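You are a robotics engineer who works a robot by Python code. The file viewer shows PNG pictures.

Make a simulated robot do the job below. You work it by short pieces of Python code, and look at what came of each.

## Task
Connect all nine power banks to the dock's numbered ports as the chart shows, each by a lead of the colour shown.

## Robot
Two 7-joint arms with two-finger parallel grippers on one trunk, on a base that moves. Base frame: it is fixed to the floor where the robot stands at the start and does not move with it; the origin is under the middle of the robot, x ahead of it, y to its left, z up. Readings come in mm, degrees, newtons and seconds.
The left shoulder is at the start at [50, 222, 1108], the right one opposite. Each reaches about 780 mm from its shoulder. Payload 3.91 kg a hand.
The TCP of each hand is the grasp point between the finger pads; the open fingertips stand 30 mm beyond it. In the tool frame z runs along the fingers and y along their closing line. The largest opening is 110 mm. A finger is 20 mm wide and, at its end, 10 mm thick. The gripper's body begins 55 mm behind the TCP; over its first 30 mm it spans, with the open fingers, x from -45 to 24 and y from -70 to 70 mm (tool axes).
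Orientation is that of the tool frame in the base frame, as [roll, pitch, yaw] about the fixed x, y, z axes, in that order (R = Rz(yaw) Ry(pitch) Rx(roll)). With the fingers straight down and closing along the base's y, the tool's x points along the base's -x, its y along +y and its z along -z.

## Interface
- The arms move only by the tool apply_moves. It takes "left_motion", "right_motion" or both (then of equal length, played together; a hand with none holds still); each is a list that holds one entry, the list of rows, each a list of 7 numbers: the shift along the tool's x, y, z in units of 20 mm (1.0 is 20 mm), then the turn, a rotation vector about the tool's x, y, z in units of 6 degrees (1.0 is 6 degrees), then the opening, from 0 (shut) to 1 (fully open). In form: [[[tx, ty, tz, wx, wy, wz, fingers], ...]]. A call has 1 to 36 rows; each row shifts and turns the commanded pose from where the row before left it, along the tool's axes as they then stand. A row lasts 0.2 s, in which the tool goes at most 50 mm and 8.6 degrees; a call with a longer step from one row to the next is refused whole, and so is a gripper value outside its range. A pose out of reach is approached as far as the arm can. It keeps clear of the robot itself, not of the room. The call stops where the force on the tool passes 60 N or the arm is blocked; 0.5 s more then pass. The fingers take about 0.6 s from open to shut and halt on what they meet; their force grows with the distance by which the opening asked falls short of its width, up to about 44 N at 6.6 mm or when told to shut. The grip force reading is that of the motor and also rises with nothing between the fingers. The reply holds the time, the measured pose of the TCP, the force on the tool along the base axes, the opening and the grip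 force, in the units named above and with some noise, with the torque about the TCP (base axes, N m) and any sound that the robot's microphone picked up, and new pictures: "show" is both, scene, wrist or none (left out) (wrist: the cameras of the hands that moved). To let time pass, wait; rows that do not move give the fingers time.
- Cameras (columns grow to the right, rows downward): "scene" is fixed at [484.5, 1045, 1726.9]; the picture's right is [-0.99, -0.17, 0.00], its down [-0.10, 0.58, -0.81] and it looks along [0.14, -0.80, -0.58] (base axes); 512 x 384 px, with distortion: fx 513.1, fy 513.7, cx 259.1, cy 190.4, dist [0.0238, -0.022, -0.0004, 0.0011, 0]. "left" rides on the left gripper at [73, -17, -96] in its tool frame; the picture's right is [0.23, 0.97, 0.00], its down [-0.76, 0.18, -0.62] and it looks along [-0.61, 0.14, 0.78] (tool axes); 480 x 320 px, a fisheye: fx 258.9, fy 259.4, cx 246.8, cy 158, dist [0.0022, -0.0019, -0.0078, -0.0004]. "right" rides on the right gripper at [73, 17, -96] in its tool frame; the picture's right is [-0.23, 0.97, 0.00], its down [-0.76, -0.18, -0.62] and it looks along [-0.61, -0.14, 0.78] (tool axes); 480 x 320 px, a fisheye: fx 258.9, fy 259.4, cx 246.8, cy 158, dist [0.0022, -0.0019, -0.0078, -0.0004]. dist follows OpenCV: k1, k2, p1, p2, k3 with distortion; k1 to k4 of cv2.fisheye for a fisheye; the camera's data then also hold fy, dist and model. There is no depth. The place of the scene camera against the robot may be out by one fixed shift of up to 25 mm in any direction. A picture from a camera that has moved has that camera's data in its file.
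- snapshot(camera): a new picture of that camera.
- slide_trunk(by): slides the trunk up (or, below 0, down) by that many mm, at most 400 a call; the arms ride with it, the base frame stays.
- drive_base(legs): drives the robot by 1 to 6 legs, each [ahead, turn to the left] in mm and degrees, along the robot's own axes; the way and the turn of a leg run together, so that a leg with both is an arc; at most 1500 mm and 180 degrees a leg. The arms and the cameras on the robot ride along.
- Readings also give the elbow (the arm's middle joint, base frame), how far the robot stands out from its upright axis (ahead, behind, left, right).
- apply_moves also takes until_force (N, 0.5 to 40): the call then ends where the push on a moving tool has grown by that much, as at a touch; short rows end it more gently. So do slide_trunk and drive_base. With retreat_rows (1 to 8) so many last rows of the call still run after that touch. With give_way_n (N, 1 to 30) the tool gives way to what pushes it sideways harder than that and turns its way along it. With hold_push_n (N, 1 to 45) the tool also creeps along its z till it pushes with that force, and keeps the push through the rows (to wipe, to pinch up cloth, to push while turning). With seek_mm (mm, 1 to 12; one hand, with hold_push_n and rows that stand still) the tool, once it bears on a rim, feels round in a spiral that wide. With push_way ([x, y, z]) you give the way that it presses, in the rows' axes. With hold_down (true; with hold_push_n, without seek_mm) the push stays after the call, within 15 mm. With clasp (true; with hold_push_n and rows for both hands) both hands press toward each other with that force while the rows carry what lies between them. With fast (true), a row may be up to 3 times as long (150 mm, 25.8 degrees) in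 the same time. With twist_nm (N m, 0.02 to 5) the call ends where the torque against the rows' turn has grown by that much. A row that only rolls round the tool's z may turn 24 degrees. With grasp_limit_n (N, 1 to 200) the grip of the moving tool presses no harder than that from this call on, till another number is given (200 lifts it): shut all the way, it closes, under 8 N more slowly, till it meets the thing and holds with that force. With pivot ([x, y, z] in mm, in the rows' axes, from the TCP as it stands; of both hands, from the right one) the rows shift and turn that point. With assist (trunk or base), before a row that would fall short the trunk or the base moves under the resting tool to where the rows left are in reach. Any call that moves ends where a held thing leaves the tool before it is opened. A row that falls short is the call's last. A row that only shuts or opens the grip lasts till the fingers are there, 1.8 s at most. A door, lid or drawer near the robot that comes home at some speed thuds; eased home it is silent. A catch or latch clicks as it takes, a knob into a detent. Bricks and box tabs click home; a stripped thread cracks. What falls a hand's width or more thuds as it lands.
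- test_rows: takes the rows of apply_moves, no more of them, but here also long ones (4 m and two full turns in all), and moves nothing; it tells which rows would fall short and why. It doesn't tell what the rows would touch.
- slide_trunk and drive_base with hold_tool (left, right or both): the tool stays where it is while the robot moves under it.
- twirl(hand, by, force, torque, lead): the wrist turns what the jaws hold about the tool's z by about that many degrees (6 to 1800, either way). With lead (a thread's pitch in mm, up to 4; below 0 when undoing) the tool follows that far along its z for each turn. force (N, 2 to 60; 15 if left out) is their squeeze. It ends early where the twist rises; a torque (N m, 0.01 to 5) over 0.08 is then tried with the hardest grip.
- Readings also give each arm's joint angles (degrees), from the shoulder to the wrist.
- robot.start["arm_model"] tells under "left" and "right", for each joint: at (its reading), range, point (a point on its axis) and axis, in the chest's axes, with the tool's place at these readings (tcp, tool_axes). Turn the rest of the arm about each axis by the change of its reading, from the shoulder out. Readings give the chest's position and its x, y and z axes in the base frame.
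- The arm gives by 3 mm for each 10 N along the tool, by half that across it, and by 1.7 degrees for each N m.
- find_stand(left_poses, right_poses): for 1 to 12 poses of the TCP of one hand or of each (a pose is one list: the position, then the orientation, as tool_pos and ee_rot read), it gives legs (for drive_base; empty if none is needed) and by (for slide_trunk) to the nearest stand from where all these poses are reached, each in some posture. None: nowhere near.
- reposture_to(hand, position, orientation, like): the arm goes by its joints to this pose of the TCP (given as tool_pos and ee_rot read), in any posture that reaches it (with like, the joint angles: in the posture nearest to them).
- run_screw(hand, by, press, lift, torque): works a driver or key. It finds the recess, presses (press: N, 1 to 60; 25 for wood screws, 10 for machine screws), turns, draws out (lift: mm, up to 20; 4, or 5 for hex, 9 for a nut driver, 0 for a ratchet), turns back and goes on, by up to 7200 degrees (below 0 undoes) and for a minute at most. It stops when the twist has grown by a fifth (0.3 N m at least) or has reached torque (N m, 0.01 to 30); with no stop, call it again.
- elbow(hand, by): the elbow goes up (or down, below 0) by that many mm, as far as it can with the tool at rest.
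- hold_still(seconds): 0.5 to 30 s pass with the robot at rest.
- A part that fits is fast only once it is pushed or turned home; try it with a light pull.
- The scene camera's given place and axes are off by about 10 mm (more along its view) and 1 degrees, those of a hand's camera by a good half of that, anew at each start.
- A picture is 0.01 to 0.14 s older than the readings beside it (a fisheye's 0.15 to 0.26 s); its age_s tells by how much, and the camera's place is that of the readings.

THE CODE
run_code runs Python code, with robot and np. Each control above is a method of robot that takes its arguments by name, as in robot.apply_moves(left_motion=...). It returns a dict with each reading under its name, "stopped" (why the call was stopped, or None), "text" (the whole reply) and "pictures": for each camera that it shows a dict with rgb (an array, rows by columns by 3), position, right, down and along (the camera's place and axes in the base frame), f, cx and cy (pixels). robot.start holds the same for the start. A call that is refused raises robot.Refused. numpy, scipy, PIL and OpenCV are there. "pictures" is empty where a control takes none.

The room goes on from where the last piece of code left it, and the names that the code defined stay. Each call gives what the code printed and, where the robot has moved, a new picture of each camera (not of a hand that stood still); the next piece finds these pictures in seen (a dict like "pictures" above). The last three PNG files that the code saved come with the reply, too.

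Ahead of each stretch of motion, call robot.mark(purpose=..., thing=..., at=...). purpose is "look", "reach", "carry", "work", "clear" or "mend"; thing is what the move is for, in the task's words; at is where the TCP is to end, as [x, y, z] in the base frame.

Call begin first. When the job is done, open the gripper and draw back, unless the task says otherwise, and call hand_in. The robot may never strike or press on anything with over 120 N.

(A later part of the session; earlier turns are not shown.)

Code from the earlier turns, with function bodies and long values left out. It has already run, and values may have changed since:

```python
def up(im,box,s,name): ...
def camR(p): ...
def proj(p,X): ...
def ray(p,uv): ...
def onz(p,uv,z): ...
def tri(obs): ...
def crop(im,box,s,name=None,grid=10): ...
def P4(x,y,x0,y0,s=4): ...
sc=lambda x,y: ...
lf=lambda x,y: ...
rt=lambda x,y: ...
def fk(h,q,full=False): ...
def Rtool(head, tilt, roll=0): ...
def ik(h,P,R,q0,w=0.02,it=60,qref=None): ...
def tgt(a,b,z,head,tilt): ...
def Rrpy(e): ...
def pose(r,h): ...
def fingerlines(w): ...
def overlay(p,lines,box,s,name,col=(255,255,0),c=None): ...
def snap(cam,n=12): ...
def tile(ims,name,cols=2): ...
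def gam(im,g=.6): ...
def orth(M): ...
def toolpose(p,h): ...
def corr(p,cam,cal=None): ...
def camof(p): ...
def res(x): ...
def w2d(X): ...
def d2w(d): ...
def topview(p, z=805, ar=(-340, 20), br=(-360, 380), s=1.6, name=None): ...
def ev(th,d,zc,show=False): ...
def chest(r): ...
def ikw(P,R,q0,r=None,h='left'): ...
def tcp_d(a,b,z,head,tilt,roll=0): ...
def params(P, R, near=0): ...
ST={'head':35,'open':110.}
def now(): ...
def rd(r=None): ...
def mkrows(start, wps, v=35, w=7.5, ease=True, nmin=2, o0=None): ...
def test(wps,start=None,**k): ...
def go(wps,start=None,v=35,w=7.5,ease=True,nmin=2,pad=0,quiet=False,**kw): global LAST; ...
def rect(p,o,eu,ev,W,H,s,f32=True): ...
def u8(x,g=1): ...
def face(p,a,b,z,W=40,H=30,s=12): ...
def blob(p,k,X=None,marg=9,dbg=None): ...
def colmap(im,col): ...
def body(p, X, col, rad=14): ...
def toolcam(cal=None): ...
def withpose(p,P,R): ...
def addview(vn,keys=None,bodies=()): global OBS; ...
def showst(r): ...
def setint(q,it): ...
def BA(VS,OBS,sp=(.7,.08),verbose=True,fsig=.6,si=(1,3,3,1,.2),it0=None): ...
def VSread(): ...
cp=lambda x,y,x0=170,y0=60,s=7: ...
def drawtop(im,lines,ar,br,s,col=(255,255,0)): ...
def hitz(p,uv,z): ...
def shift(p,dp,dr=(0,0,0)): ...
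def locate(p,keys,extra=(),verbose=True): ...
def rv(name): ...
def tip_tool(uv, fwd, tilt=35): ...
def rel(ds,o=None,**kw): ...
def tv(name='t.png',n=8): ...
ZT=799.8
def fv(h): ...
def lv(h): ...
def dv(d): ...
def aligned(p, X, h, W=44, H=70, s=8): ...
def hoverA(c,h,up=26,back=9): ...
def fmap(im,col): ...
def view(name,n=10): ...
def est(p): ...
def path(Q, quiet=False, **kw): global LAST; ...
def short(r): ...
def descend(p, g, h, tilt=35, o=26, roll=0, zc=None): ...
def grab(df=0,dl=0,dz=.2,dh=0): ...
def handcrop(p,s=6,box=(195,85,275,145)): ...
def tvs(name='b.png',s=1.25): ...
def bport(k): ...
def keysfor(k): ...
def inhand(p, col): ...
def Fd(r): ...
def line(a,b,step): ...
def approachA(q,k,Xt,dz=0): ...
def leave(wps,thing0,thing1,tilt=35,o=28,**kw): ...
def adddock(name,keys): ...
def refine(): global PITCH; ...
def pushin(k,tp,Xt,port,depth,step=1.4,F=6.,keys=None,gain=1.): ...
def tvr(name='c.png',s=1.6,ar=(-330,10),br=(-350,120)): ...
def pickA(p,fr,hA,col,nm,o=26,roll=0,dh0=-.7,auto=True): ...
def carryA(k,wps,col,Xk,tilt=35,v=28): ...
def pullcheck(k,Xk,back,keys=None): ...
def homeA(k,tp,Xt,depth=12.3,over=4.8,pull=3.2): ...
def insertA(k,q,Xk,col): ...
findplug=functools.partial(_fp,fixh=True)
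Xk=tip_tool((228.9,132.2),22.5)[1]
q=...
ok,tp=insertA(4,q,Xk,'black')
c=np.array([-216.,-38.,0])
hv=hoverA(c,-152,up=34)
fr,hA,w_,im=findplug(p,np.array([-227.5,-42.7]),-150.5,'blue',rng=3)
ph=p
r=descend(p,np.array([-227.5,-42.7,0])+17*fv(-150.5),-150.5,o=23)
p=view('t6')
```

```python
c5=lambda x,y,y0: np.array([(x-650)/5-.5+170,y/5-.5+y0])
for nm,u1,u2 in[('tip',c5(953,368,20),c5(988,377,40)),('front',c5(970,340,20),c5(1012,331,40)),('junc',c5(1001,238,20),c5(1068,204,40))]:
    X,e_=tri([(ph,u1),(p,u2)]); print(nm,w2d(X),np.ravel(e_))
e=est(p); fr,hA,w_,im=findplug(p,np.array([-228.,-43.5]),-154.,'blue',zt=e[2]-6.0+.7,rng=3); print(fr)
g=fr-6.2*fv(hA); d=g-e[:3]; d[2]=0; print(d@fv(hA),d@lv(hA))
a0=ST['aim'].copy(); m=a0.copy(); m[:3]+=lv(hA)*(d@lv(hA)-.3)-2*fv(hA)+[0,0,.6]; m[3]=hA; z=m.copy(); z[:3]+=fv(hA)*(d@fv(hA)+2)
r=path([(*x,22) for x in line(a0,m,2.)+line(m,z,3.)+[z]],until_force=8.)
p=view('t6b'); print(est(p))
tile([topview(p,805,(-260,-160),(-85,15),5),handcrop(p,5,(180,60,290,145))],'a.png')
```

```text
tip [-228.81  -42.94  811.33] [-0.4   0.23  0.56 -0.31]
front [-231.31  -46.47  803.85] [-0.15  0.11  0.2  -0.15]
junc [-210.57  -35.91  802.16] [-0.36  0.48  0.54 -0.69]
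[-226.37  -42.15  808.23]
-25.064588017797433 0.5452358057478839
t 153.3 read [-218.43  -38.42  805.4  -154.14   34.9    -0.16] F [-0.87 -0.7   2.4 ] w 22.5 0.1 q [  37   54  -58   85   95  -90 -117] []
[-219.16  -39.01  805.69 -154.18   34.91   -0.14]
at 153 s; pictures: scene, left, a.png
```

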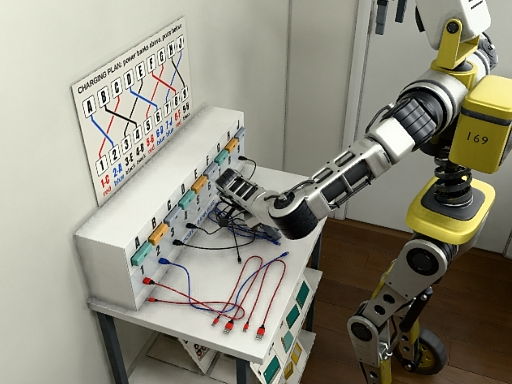

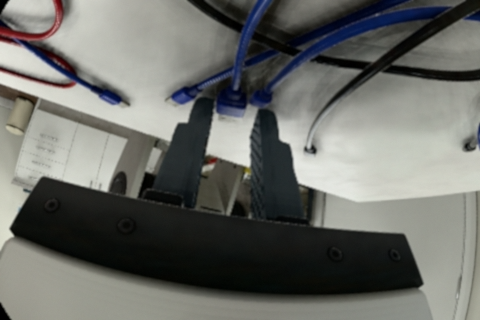

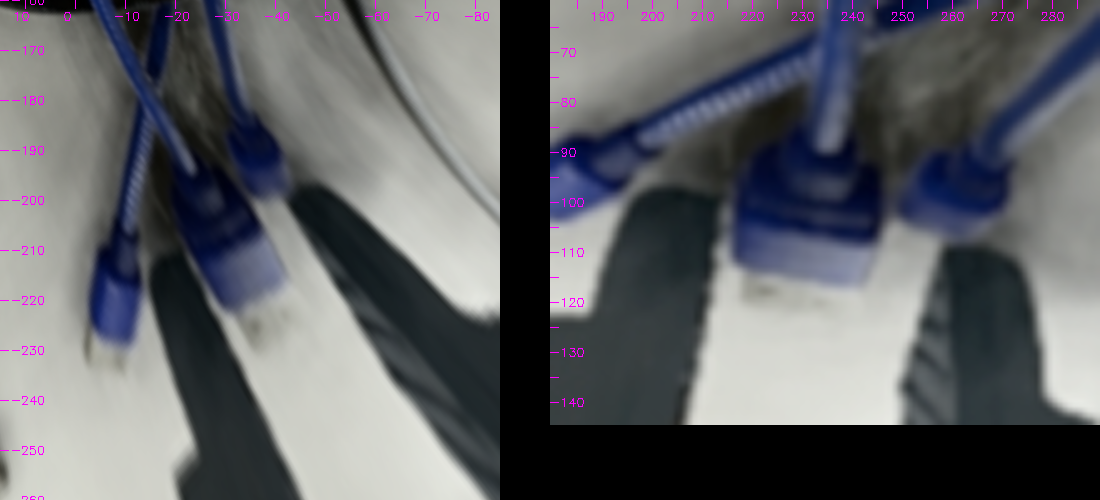

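```python
robot.mark(purpose='mend',thing='small blue plug in the way of the large one',at=tcp_d(-205,-32,806,-152,35)[0].round().tolist())
a0=ST['aim'].copy(); hA=-152.; z=a0.copy(); z[:3]+=-14*fv(hA)-1.5*lv(hA)+[0,0,.3]; z[3]=hA
L_=line(a0,z,2.); Q=[(*x,22+26*(i+1)/len(L_)) for i,x in enumerate(L_)]
z2=z.copy(); z2[:3]+=2.5*fv(hA); Q+=[(*z,48),(*z2,48),(*z2,34),(*z2,23),(*z2,23)]
r=path(Q)
p=view('t6c'); print(est(p))
tile([topview(p,805,(-250,-150),(-75,25),5),handcrop(p,5,(180,60,290,145))],'a.png')
```

```text
t 156.1 read [-210.01  -30.87  805.23 -151.96   35.     -0.33] F [ 0.17  0.14 -0.3 ] w 24.8 7.6 q [  38   54  -57   82   95  -90 -118] []
[-210.71  -31.47  805.18 -151.94   35.     -0.31]
at 156 s; pictures: scene, left, a.png
```

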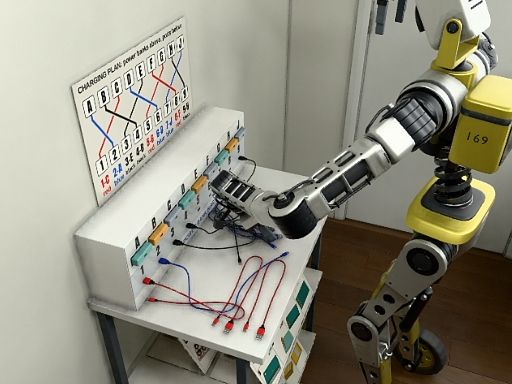

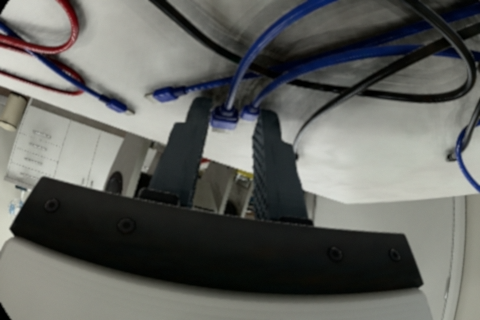

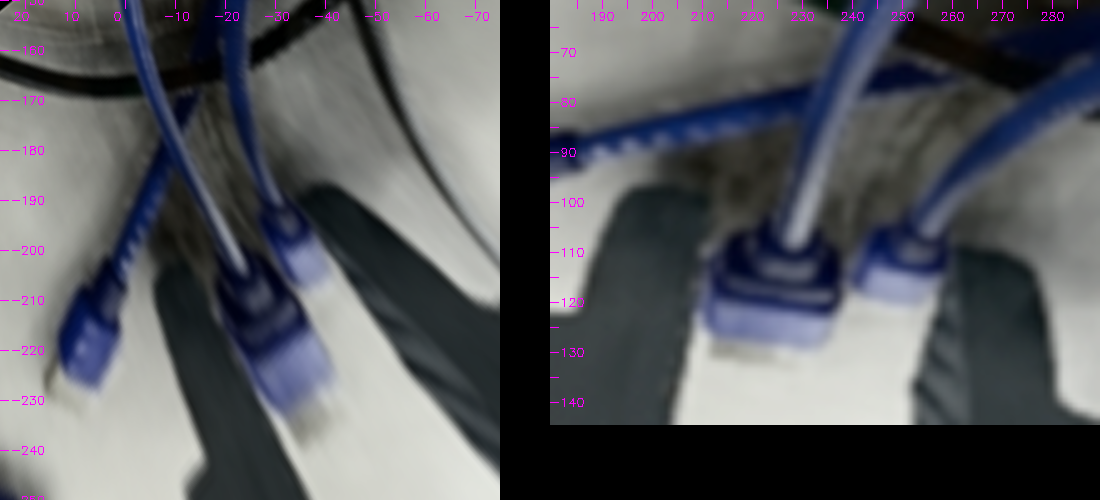

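```python
pa=p; a0=ST['aim'].copy(); hA=-152.
c=a0[:3]-4*lv(hA)
wps=[(*(a0[:3]+[0,0,14]),hA,33,0,32),(*(c-24*fv(hA)+[0,0,30]),hA,15,0,12)]
t=test(wps,start=a0)
if 'every row' in t['text']:
    path([(*a0,32)],quiet=True)
    r=go(wps,start=ST['aim'],v=12,w=6,pad=1,quiet=True); short(r)
    p=view('t6d'); print(est(p))
    tile([topview(p,808,(-250,-130),(-75,25),5),handcrop(p,4,(160,0,320,150))],'a.png')
```

```text
5 rows every row is in reach
t 158.8 read [-191.58  -15.93  835.91 -152.15   14.9    -0.1 ] F [-0.56 -0.73  0.2 ] w 11.9 0.1 q [  39   63  -57  102   81  -84 -104] []
[-191.1   -16.57  835.81 -152.12   14.89   -0.1 ]
at 159 s; pictures: scene, left, a.png
```

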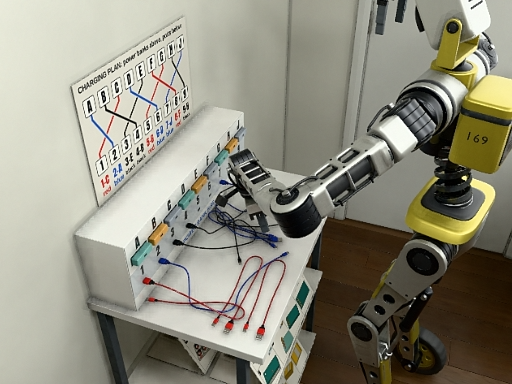

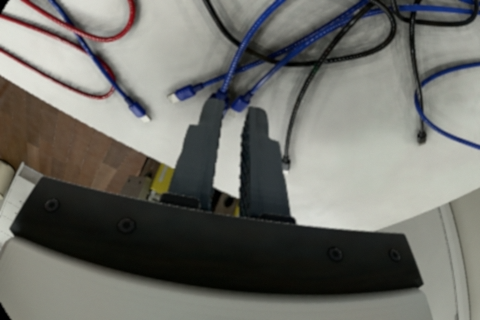

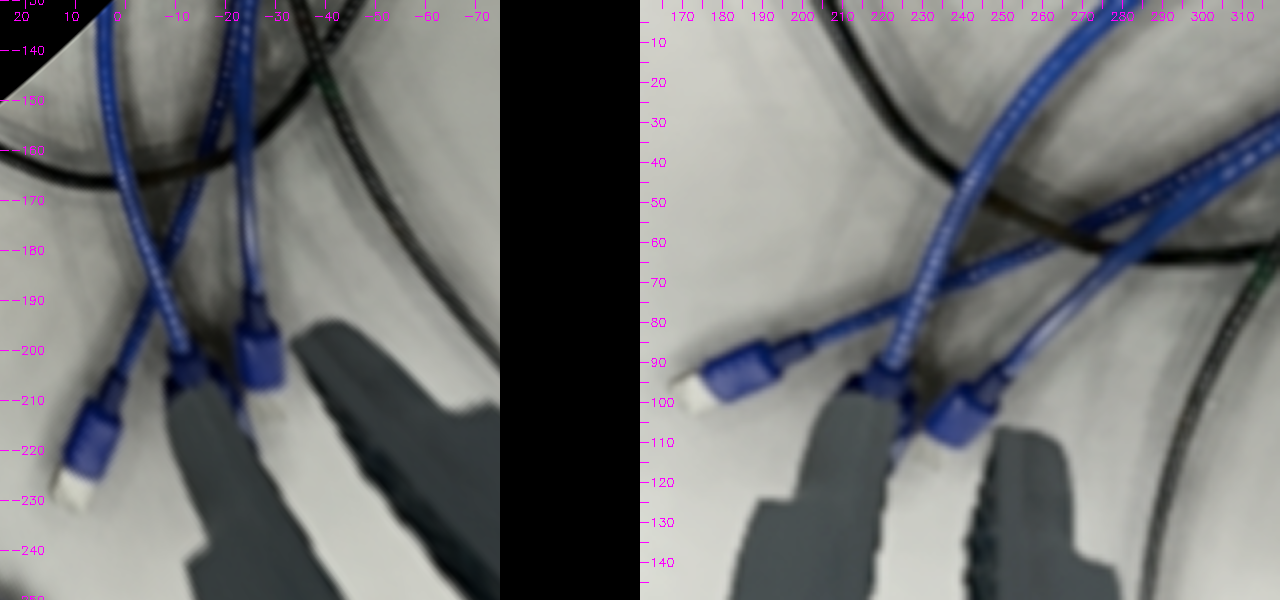

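```python
r=descend(p,np.array([-180.5,-4.8]),-168.,tilt=15,o=10,zc=ZT+.4+2.5+5.)
print(rd())
a0=ST['aim'].copy(); a0[2]+=.8 if r['stopped'] else 0
z=a0.copy(); z[:3]+=10*lv(-168)+3*fv(-168)
L_=line(a0,z,2.6); r=path([(*x,10+30*(i+1)/len(L_)) for i,x in enumerate(L_)]+[(*z,40)])
p=view('t6e'); print(est(p))
tile([topview(p,805,(-250,-130),(-85,25),5),handcrop(p,4,(160,30,320,180))],'a.png')
```

```text
t 162.1 read [-179.92   -4.86  805.61 -168.23   14.9     0.  ] F [ 1.15 -0.57  2.6 ] w 10.9 0.2 q [  39   59  -60   94   77  -85 -123] ['stopped in row 13 (left hand): the force on the tool changed by as much as was asked; the ']
[-179.92   -4.86  805.61 -168.23   14.9     0.  ]
t 163.4 read [-180.65  -16.26  805.71 -168.23   14.9    -0.  ] F [0.62 0.44 1.2 ] w 39.6 0.0 q [  40   58  -60   95   77  -86 -121] []
[-181.89  -16.41  805.41 -168.17   14.83   -0.02]
at 163 s; pictures: scene, left, a.png
```

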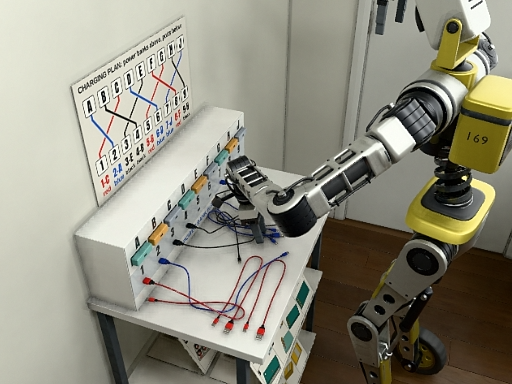

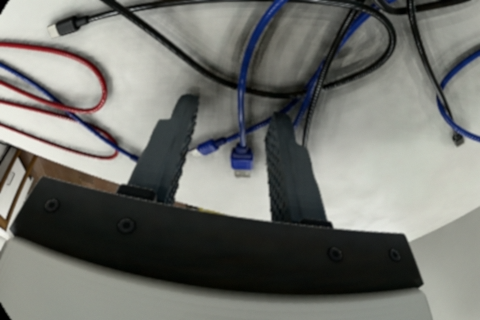

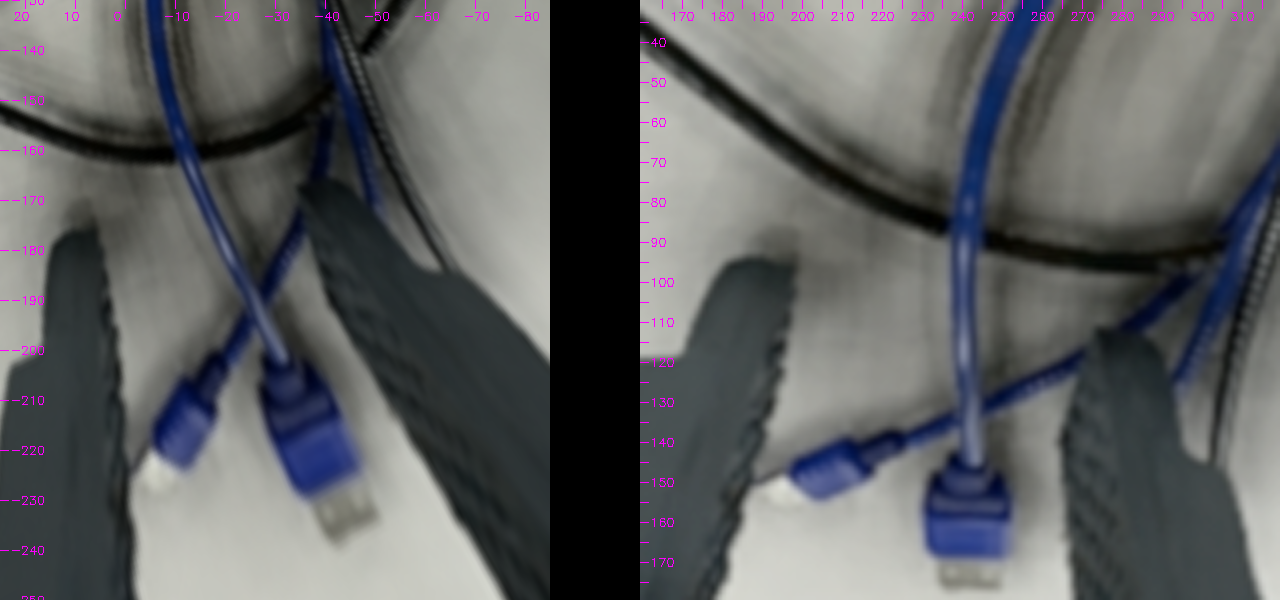

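```python
robot.mark(purpose='reach',thing='blue lead, large plug',at=tcp_d(-217.5,-38,806,-153,35)[0].round().tolist())
a0=ST['aim'].copy(); e=est(p); d=a0-e
wps=[(-186+d[0],-26+d[1],808.6,-163,18,0,21),(-213+d[0],-36+d[1],812.,-153,35,0,20)]
r=go(wps,start=a0,v=6,w=4.5,pad=1,quiet=True); short(r)
p=view('t6f'); print(est(p))
tile([topview(p,805,(-250,-150),(-85,15),5),handcrop(p,5,(180,60,290,145))],'a.png')
```

```text
t 165.5 read [-213.75  -34.88  810.5  -152.93   34.9     0.  ] F [0.17 0.14 1.9 ] w 20.6 0.0 q [  37   54  -56   84   94  -91 -117] []
[-214.47  -36.04  810.92 -152.97   34.89   -0.01]
at 166 s; pictures: scene, left, a.png
```

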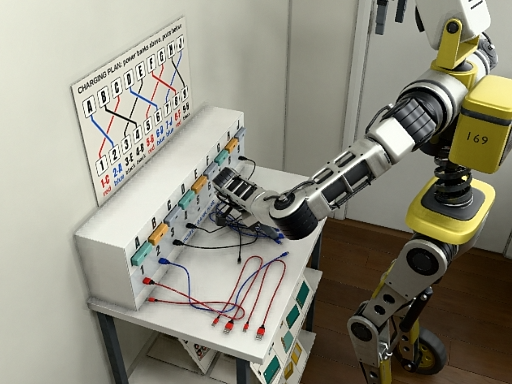

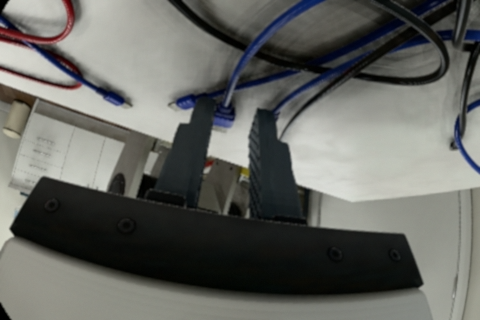

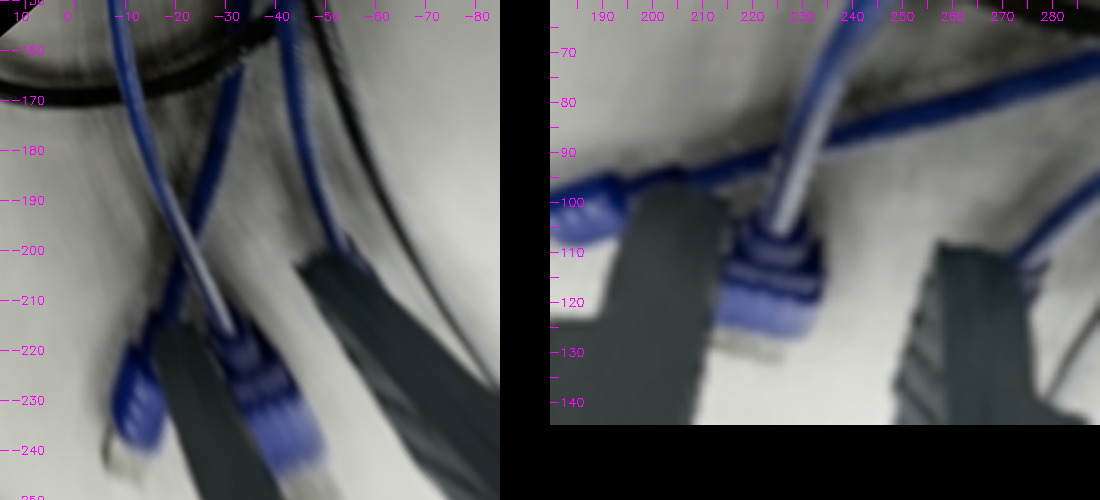

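```python
e=est(p); fr,hA,w_,im=findplug(p,np.array([-238.,-42.]),-153.,'blue',rng=5); print(fr)
a0=ST['aim'].copy(); d=a0-e; g=np.array([-239.,-41.5,0])-7*fv(-153)
wps=[(a0[0]-1,a0[1],a0[2]+3.5,-153,35,0,21),(g[0]+d[0],g[1]+d[1],a0[2]+3.5,-153,35,0,21)]
r=go(wps,start=a0,v=6,pad=1,quiet=True); short(r)
p=view('t6g'); print(est(p))
tile([topview(p,805,(-265,-165),(-85,15),5),handcrop(p,5,(180,60,290,145))],'a.png')
```

```text
[-238.2   -40.92  807.4 ]
t 167.1 read [-230.94  -37.79  814.4  -152.99   34.9    -0.08] F [0.17 0.14 0.1 ] w 20.6 0.1 q [  35   57  -56   90   95  -89 -114] []
[-231.6   -38.58  814.64 -152.97   34.84   -0.07]
at 167 s; pictures: scene, left, a.png
```

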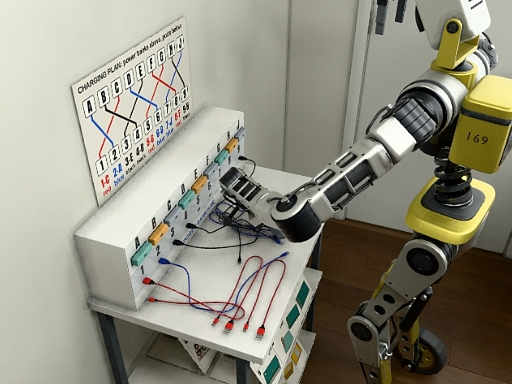

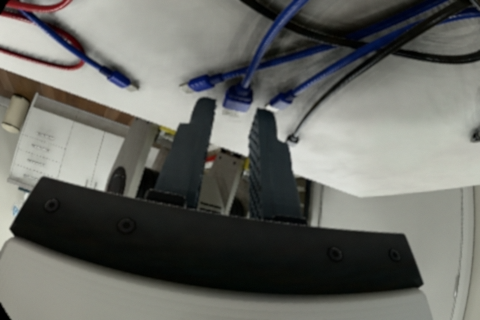

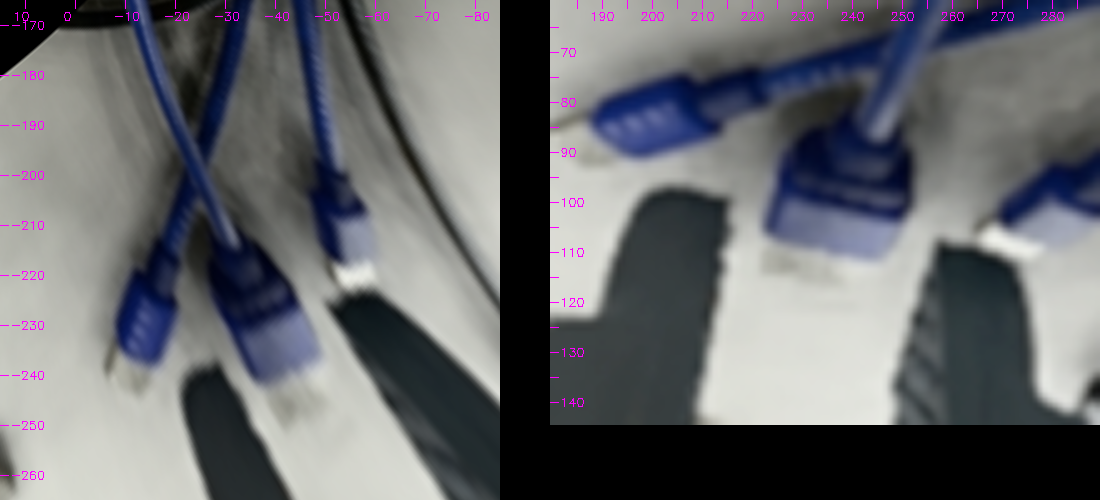

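```python
r=descend(p,np.array([-228.1,-37.3]),-156.,o=19)
p=view('t6h'); e=est(p); print(e)
tile([topview(p,805,(-265,-165),(-85,15),5),handcrop(p,5,(180,60,290,145))],'a.png')
```

```text
t 168.2 read [-228.02  -36.35  809.97 -155.83   34.8    -0.  ] F [ 0.02 -0.1   1.  ] w 18.6 0.0 q [  36   55  -56   88   94  -91 -117] ['stopped in row 3 (left hand): the force on the tool changed by as much as was asked; the c']
[-228.54  -36.9   810.75 -155.85   34.86   -0.04]
at 168 s; pictures: scene, left, a.png
```

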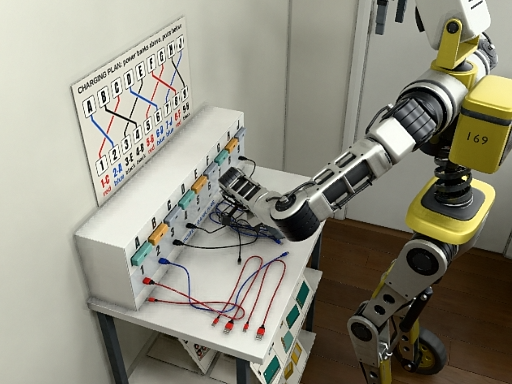

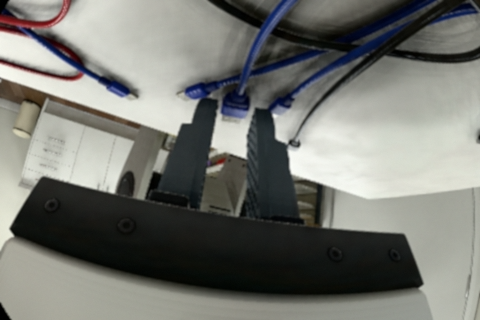

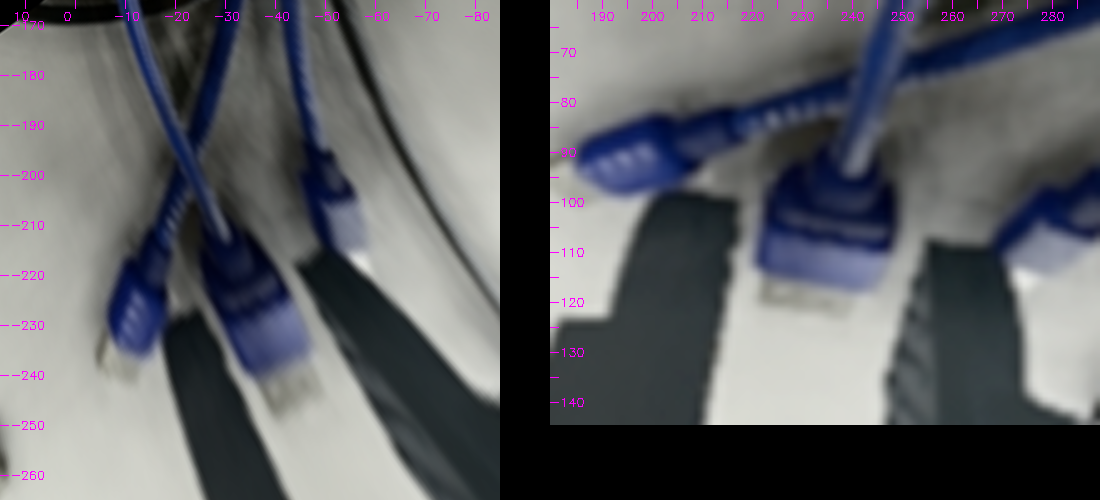

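```python
a0=ST['aim'].copy(); m=a0.copy(); m[:3]+=1.5*lv(-156)+1.2*fv(-156)+[0,0,1.]; z=m.copy(); z[2]=802.5
path([(*m,16.5),(*m,16.5)],quiet=True)
r=path([(*x,16.5) for x in line(m,z,1.)],until_force=5.)
if r['stopped']: ST['aim'][2]=rd()[2]
p=view('t6i'); e=est(p); print(e)
tile([handcrop(p,5,(180,70,290,145))],'a.png',1)
```

```text
t 170.7 read [-227.75  -37.38  811.9  -156.07   34.9     0.08] F [0.13 0.85 1.2 ] w 16.0 0.0 q [  36   55  -56   88   94  -91 -117] ['stopped in row 5 (left hand): the force on the tool changed by as much as was asked; the c']
[-228.44  -38.28  811.89 -156.08   34.9     0.04]
at 171 s; pictures: scene, a.png
```

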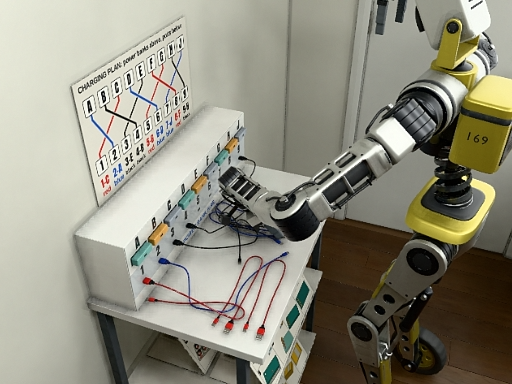

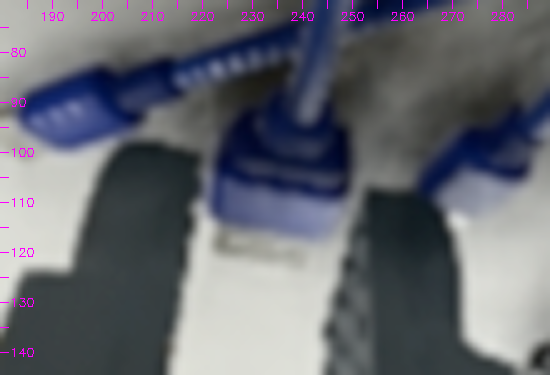

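```python
robot.mark(purpose='mend',thing='small blue plugs in the way of the large one',at=tcp_d(-228,-38,811,-156,35)[0].round().tolist())
m=ST['aim'].copy(); m[2]-=1.3; m2=m.copy(); m2[2]-=1.2; u=m.copy(); u[2]+=5
r=path([(*m,16.5),(*m,22),(*m2,28),(*m2,34),(*m2,40),(*m2,42),(*m2,42),(*u,42),(*u,42),(*u,30),(*u,19),(*u,19)])
p=view('t6j'); e=est(p); print(e)
tile([topview(p,805,(-265,-165),(-85,15),5),handcrop(p,5,(180,60,290,145))],'a.png')
```

```text
t 173.7 read [-229.28  -39.35  815.8  -156.07   34.9     0.08] F [0.66 0.24 0.2 ] w 18.9 0.0 q [  36   55  -56   88   94  -91 -117] []
[-229.51  -39.6   815.32 -156.14   34.88    0.09]
at 174 s; pictures: scene, left, a.png
```

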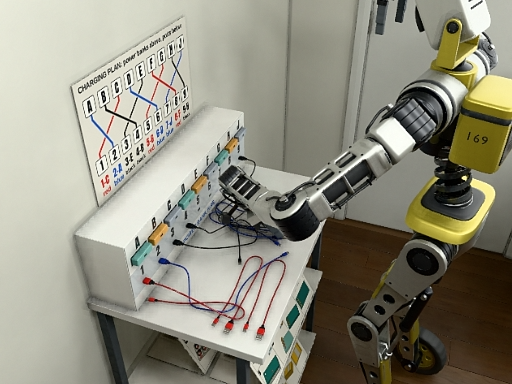

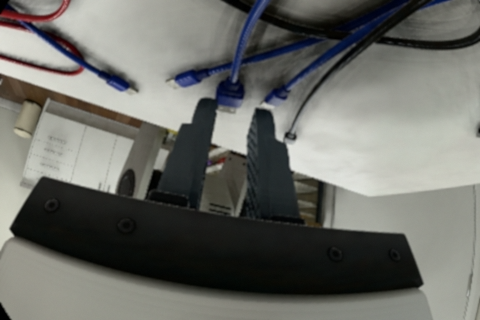

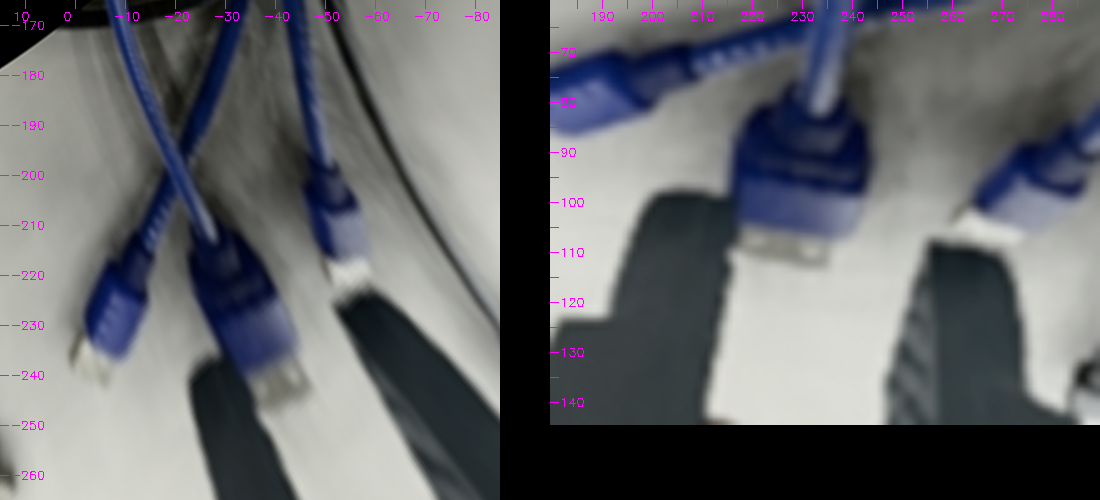

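```python
robot.mark(purpose='reach',thing='blue lead, large plug',at=tcp_d(-226,-33,806,-155,35)[0].round().tolist())
fr,hA,w_,im=findplug(p,np.array([-231.,-35.8]),-154.,'blue',zt=ZT+.7,rng=3); print(fr)
a0=ST['aim'].copy(); d=a0-e; g=fr-6.*fv(-155)-.4*lv(-155)
m=np.array([g[0]+d[0],g[1]+d[1],813.5,-155,35,0]); z=m.copy(); z[2]=802.5
path([(*x,17.5) for x in line(a0,m,3)+[m]],quiet=True)
r=path([(*x,17.5) for x in line(m,z,1.2)],until_force=6.)
if r['stopped']: ST['aim'][2]=rd()[2]
p=view('t6k'); e=est(p); print(e)
tile([topview(p,805,(-265,-165),(-85,15),5),handcrop(p,5,(180,60,290,145))],'a.png')
```

```text
[-231.95  -36.27  808.1 ]
t 176.2 read [-224.41  -31.06  811.47 -155.41   34.8     0.16] F [1.02 0.01 1.2 ] w 17.8 0.0 q [  36   56  -56   87   94  -91 -118] ['stopped in row 6 (left hand): the force on the tool changed by as much as was asked; the c']
[-224.93  -31.07  811.03 -155.41   34.82    0.11]
at 176 s; pictures: scene, left, a.png
```

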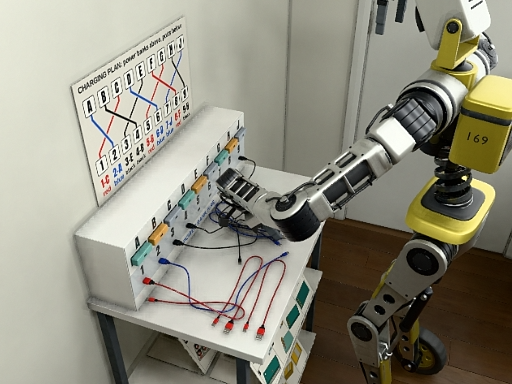

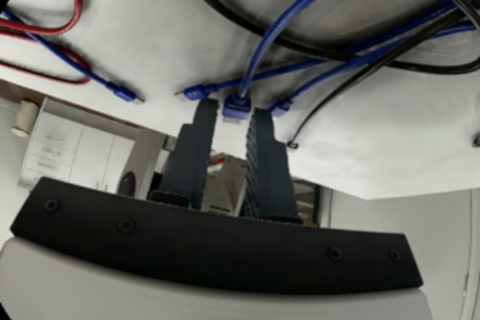

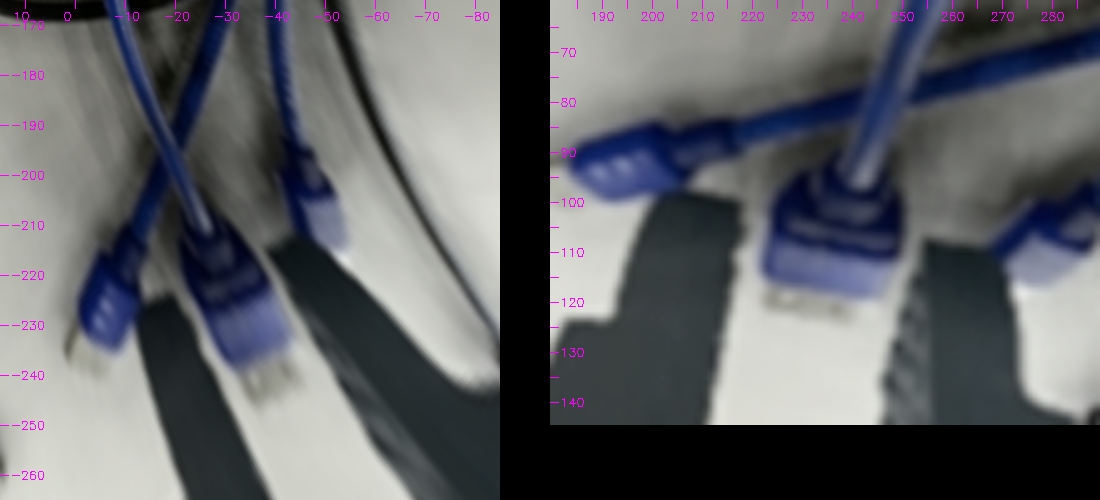

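```python
robot.mark(purpose='mend',thing='small blue plug in the way of the large one',at=tcp_d(-226,-33,811,-156,35)[0].round().tolist())
m=ST['aim'].copy(); m[2]-=1.2; Q=[(*m,17.5)]
for i in range(1,7):
    x=m.copy(); x[:3]+=-1.5*i*lv(-155)+[0,0,-.3*min(i,4)]; Q.append((*x,17.5+3.2*i))
Q.append(Q[-1]); u=x.copy(); u[2]+=5.5; Q.append((*u,36.7)); b=m.copy(); b[2]=u[2]; Q+=[(*((u+b)/2),27),(*b,19),(*b,19)]
r=path(Q)
p=view('t6l'); e=est(p); print(e)
tile([topview(p,805,(-265,-165),(-75,25),5),handcrop(p,5,(170,60,290,145))],'a.png')
```

```text
t 178.8 read [-225.24  -31.4   814.39 -155.1    35.2    -0.25] F [ 0.82 -0.03  0.1 ] w 18.8 0.1 q [  36   56  -56   87   94  -92 -117] []
[-225.7   -32.28  814.13 -155.02   35.19   -0.25]
at 179 s; pictures: scene, a.png
```

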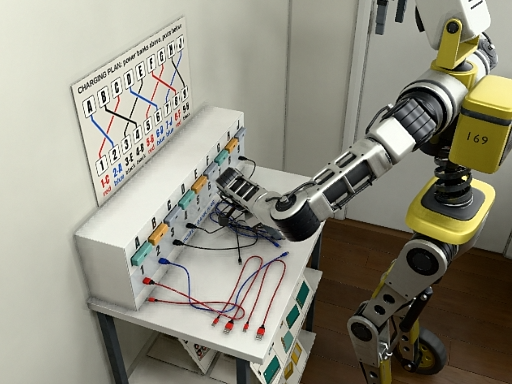

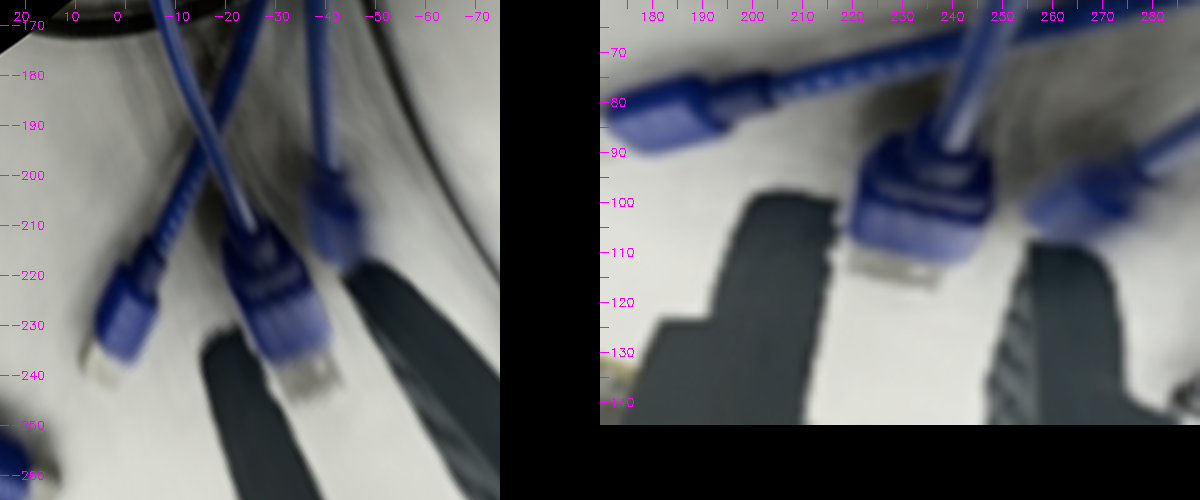

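```python
p=view('t6m'); e=est(p); print(e)
tile([topview(p,806,(-255,-155),(-70,20),5),handcrop(p,5,(190,50,300,140))],'a.png')
```

```text
[-225.71  -32.24  814.12 -155.01   35.19   -0.26]
at 180 s; pictures: a.png
```

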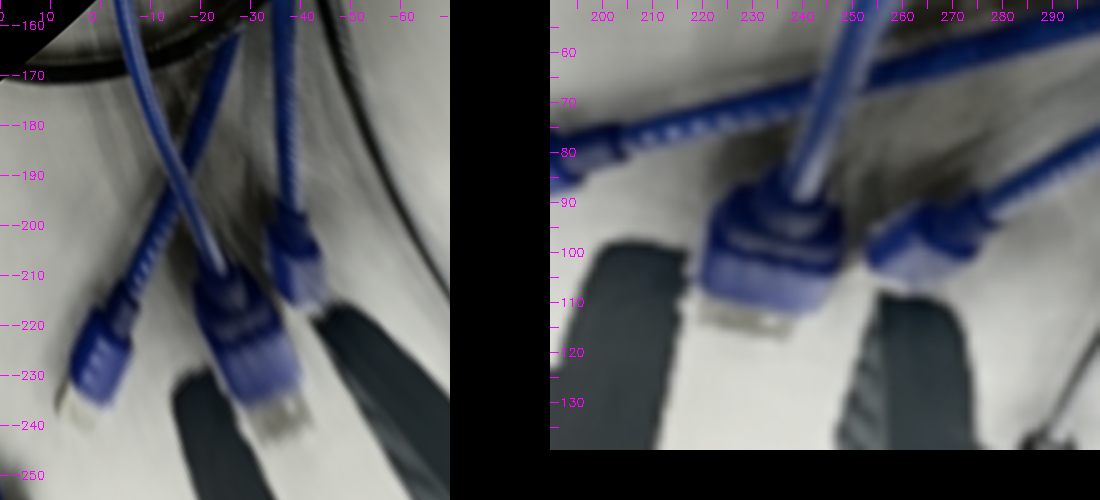

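```python
a0=ST['aim'].copy(); d=a0-e; d[2:]=0
def zc_(tilt,h): return ZT+.4+9.6*np.sin(np.radians(tilt))+h
P1=np.array([-189.8,-16.2,zc_(20,17),-165,20,0])+d; P2=P1.copy(); P2[2]=zc_(20,4.6)
r=go([(a0[0]+4,a0[1]+2,a0[2]+6,-156,33,0,16),(*P1,10),(*P2,10)],start=a0,v=9,w=6,pad=1,quiet=True); short(r)
p=view('t6n'); print(est(p))
im1=topview(p,806,(-255,-155),(-70,20),4)
if Fd(r)[2]<4:
    P3=P2.copy(); P3[:3]+=6*lv(-165)+2*fv(-165)
    P4=np.array([-209.,-27.5,zc_(22,4.6),-157,22,0])+d
    r=path([(*x,10+13*(i+1)/3) for i,x in enumerate(line(P2,P3,2.2)[:3])]+[(*x,23) for x in line(P3,P4,3.5)+[P4]])
    p=view('t6o'); e=est(p); print(e)
    tile([im1,topview(p,806,(-255,-155),(-70,20),4),handcrop(p,4,(180,60,300,160))],'a.png',3)
else: tile([im1],'a.png',1)
```

```text
t 181.7 read [-189.18  -14.83  807.81 -165.3    20.     -0.19] F [ 0.26 -0.25  1.7 ] w 9.8 0.1 q [  39   56  -58   92   81  -89 -122] []
[-189.45  -15.56  807.76 -165.29   19.98   -0.21]
t 183.9 read [-207.6   -25.65  808.93 -157.34   21.7    -0.28] F [0.68 0.15 0.2 ] w 22.7 0.0 q [  36   58  -56   96   83  -86 -112] []
[-208.33  -26.43  808.68 -157.36   21.7    -0.26]
at 184 s; pictures: scene, left, a.png
```

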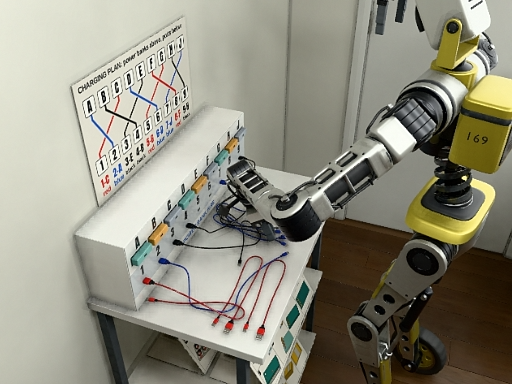

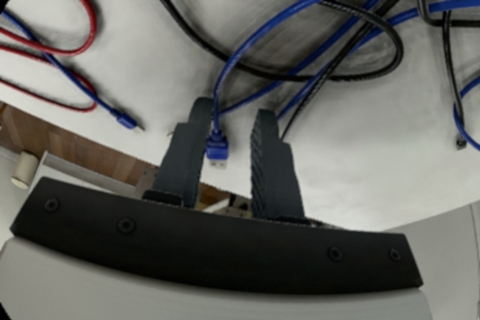

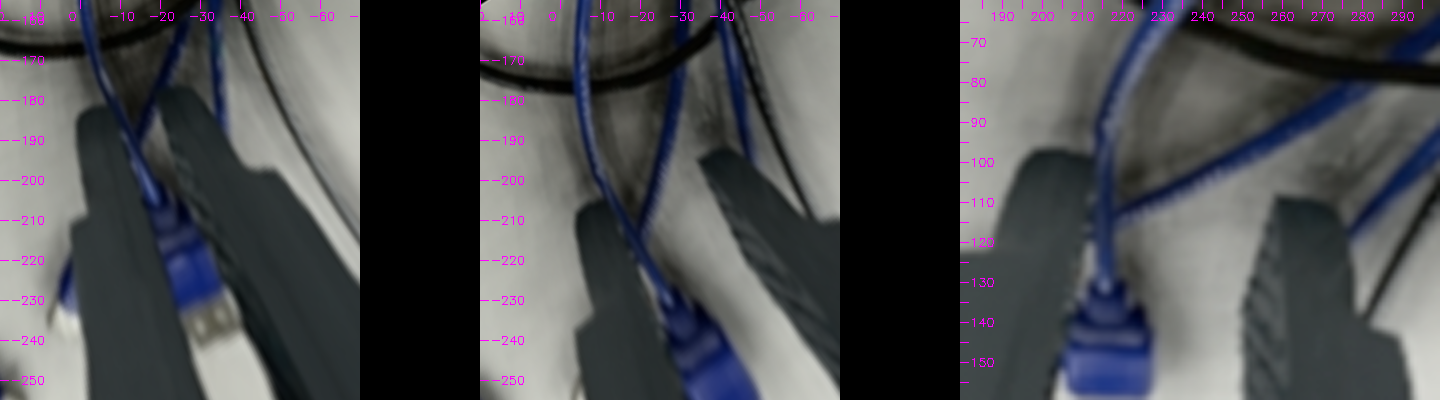

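```python
robot.mark(purpose='reach',thing='blue lead, large plug',at=tcp_d(-245,-38,806,-152,35)[0].round().tolist())
a0=ST['aim'].copy(); d=a0-e; d[2:]=0
g=np.array([-250.,-40.5,0])-9*fv(-151)
wps=[(a0[0],a0[1],a0[2]+9,-157,23,0,25),(g[0]+d[0],g[1]+d[1],818.,-151,35,0,22)]
r=go(wps,start=a0,v=8,w=5,pad=1,quiet=True); short(r)
p=view('t6p'); e=est(p); print(e)
tile([topview(p,805,(-285,-185),(-85,15),5),handcrop(p,5,(170,55,290,145))],'a.png')
```

```text
t 185.9 read [-243.11  -35.98  817.56 -150.94   35.1    -0.16] F [-0.11 -0.43 -0.6 ] w 22.7 0.0 q [  32   59  -54   93   95  -88 -112] []
[-243.01  -36.9   817.47 -150.91   35.07   -0.13]
at 186 s; pictures: scene, left, a.png
```

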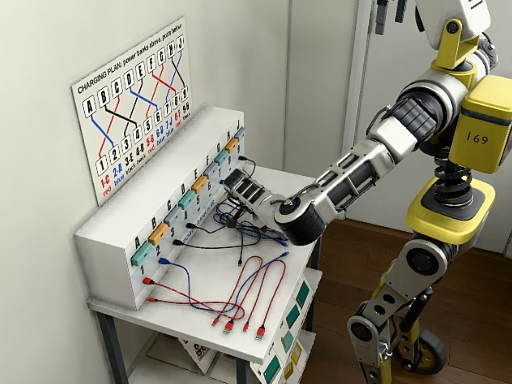

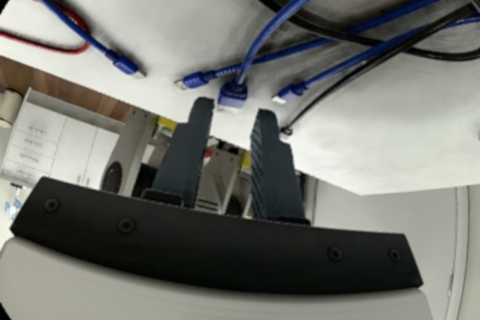

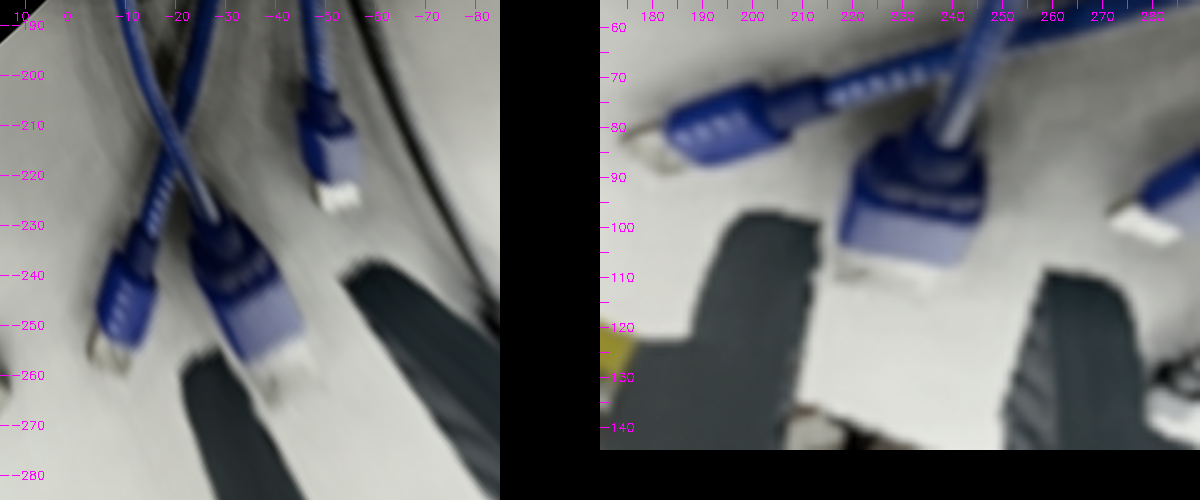

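```python
robot.mark(purpose='mend',thing='small blue plug in the way of the large one',at=tcp_d(-245,-33,811,-151,35)[0].round().tolist())
fr,hA,w_,im=findplug(p,np.array([-250.,-38.]),-151.,'blue',zt=ZT+.7,rng=4); print(fr)
a0=ST['aim'].copy(); d=a0-e; d[2:]=0
g=fr-6.*fv(-151); G=np.array([g[0],g[1],814,-151,35,0])+d
m=G.copy(); m[:3]-=2.5*lv(-151); z=m.copy(); z[2]=806
r=path([(*x,23) for x in line(a0,m,3)+line(m,z,1.2)],until_force=3.5)
ST['aim'][2]=rd()[2]
m=ST['aim'].copy(); m[2]-=1.2; Q=[(*m,23)]
for i in range(1,7):
    x=m.copy(); x[:3]+=-1.7*i*lv(-151)+[0,0,-.2*min(i,4)]; Q.append((*x,23+3.4*i))
Q.append(Q[-1]); u=x.copy(); u[2]+=5.5; Q.append((*u,43.4)); b=G.copy(); b[2]=u[2]; Q+=[(*((u+b)/2),32),(*b,21),(*b,21),(*b,21)]
r=path(Q)
p=view('t6q'); e=est(p); print(e)
tile([topview(p,805,(-285,-185),(-85,15),5),handcrop(p,5,(170,55,290,145))],'a.png')
```

```text
[-248.83  -37.41  808.1 ]
t 188.0 read [-244.6   -32.46  811.16 -151.     35.1    -0.25] F [-0.01  0.51  0.1 ] w 22.7 0.1 q [  31   59  -54   92   95  -87 -113] ['stopped in row 8 (left hand): the force on the tool changed by as much as was asked; the c']
t 190.6 read [-242.25  -33.62  815.73 -151.23   35.     -0.  ] F [ 0.64 -0.58  0.6 ] w 21.0 0.1 q [  32   59  -54   93   95  -88 -113] []
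[-242.71  -34.29  815.85 -151.25   34.97   -0.05]
at 191 s; pictures: scene, a.png
```

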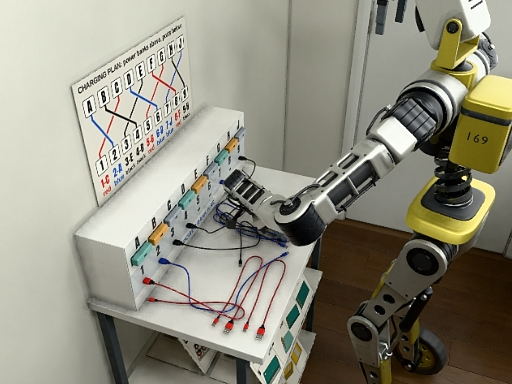

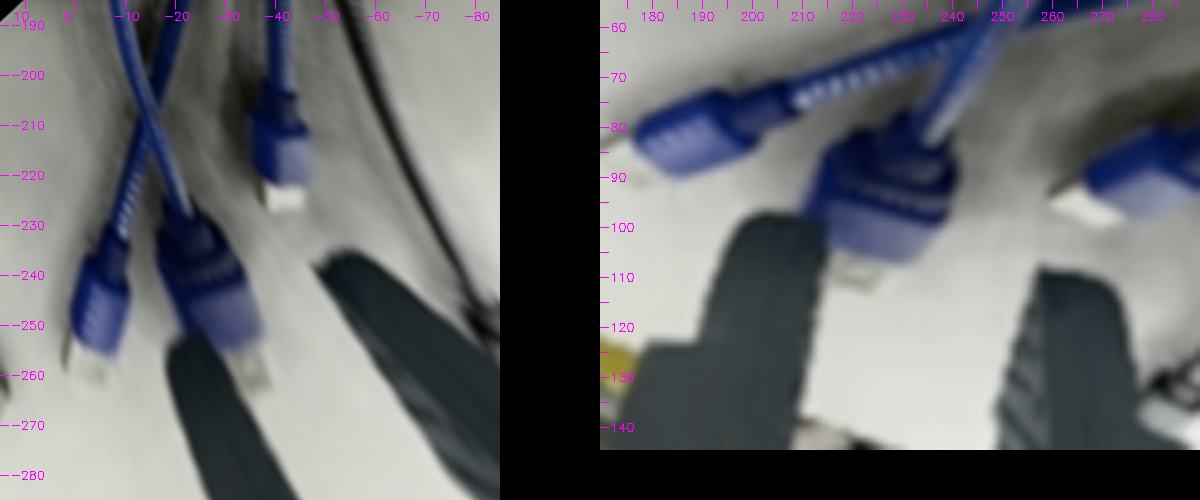

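```python
p=view('t6q'); e=est(p)
fr,hA,w_,im=findplug(p,np.array([-249.,-29.]),-156.,'blue',zt=ZT+.7,rng=4); print(fr)
hA=-158.
r=descend(p,fr+12*fv(hA),hA,o=21)
a0=ST['aim'].copy(); m=a0.copy(); m[2]+=.9; m2=m.copy(); m2[:3]+=14.5*lv(hA)
if rd()[2]<807.6: r=path([(*m,21)]+[(*x,21) for x in line(m,m2,2.5)+[m2]])
p=view('t6r'); e=est(p); print(e)
tile([topview(p,805,(-285,-185),(-85,15),5),handcrop(p,5,(170,55,290,145))],'a.png')
```

```text
[-248.85  -29.48  808.1 ]
t 192.0 read [-250.99  -33.7   814.17 -154.43   34.8     0.  ] F [0.21 0.45 0.6 ] w 21.0 0.0 q [  32   58  -54   94   94  -89 -114] ['stopped in row 2 (left hand): the force on the tool changed by as much as was asked; the c']
[-250.43  -34.52  814.09 -154.4    34.81   -0.02]
at 192 s; pictures: scene, left, a.png
```

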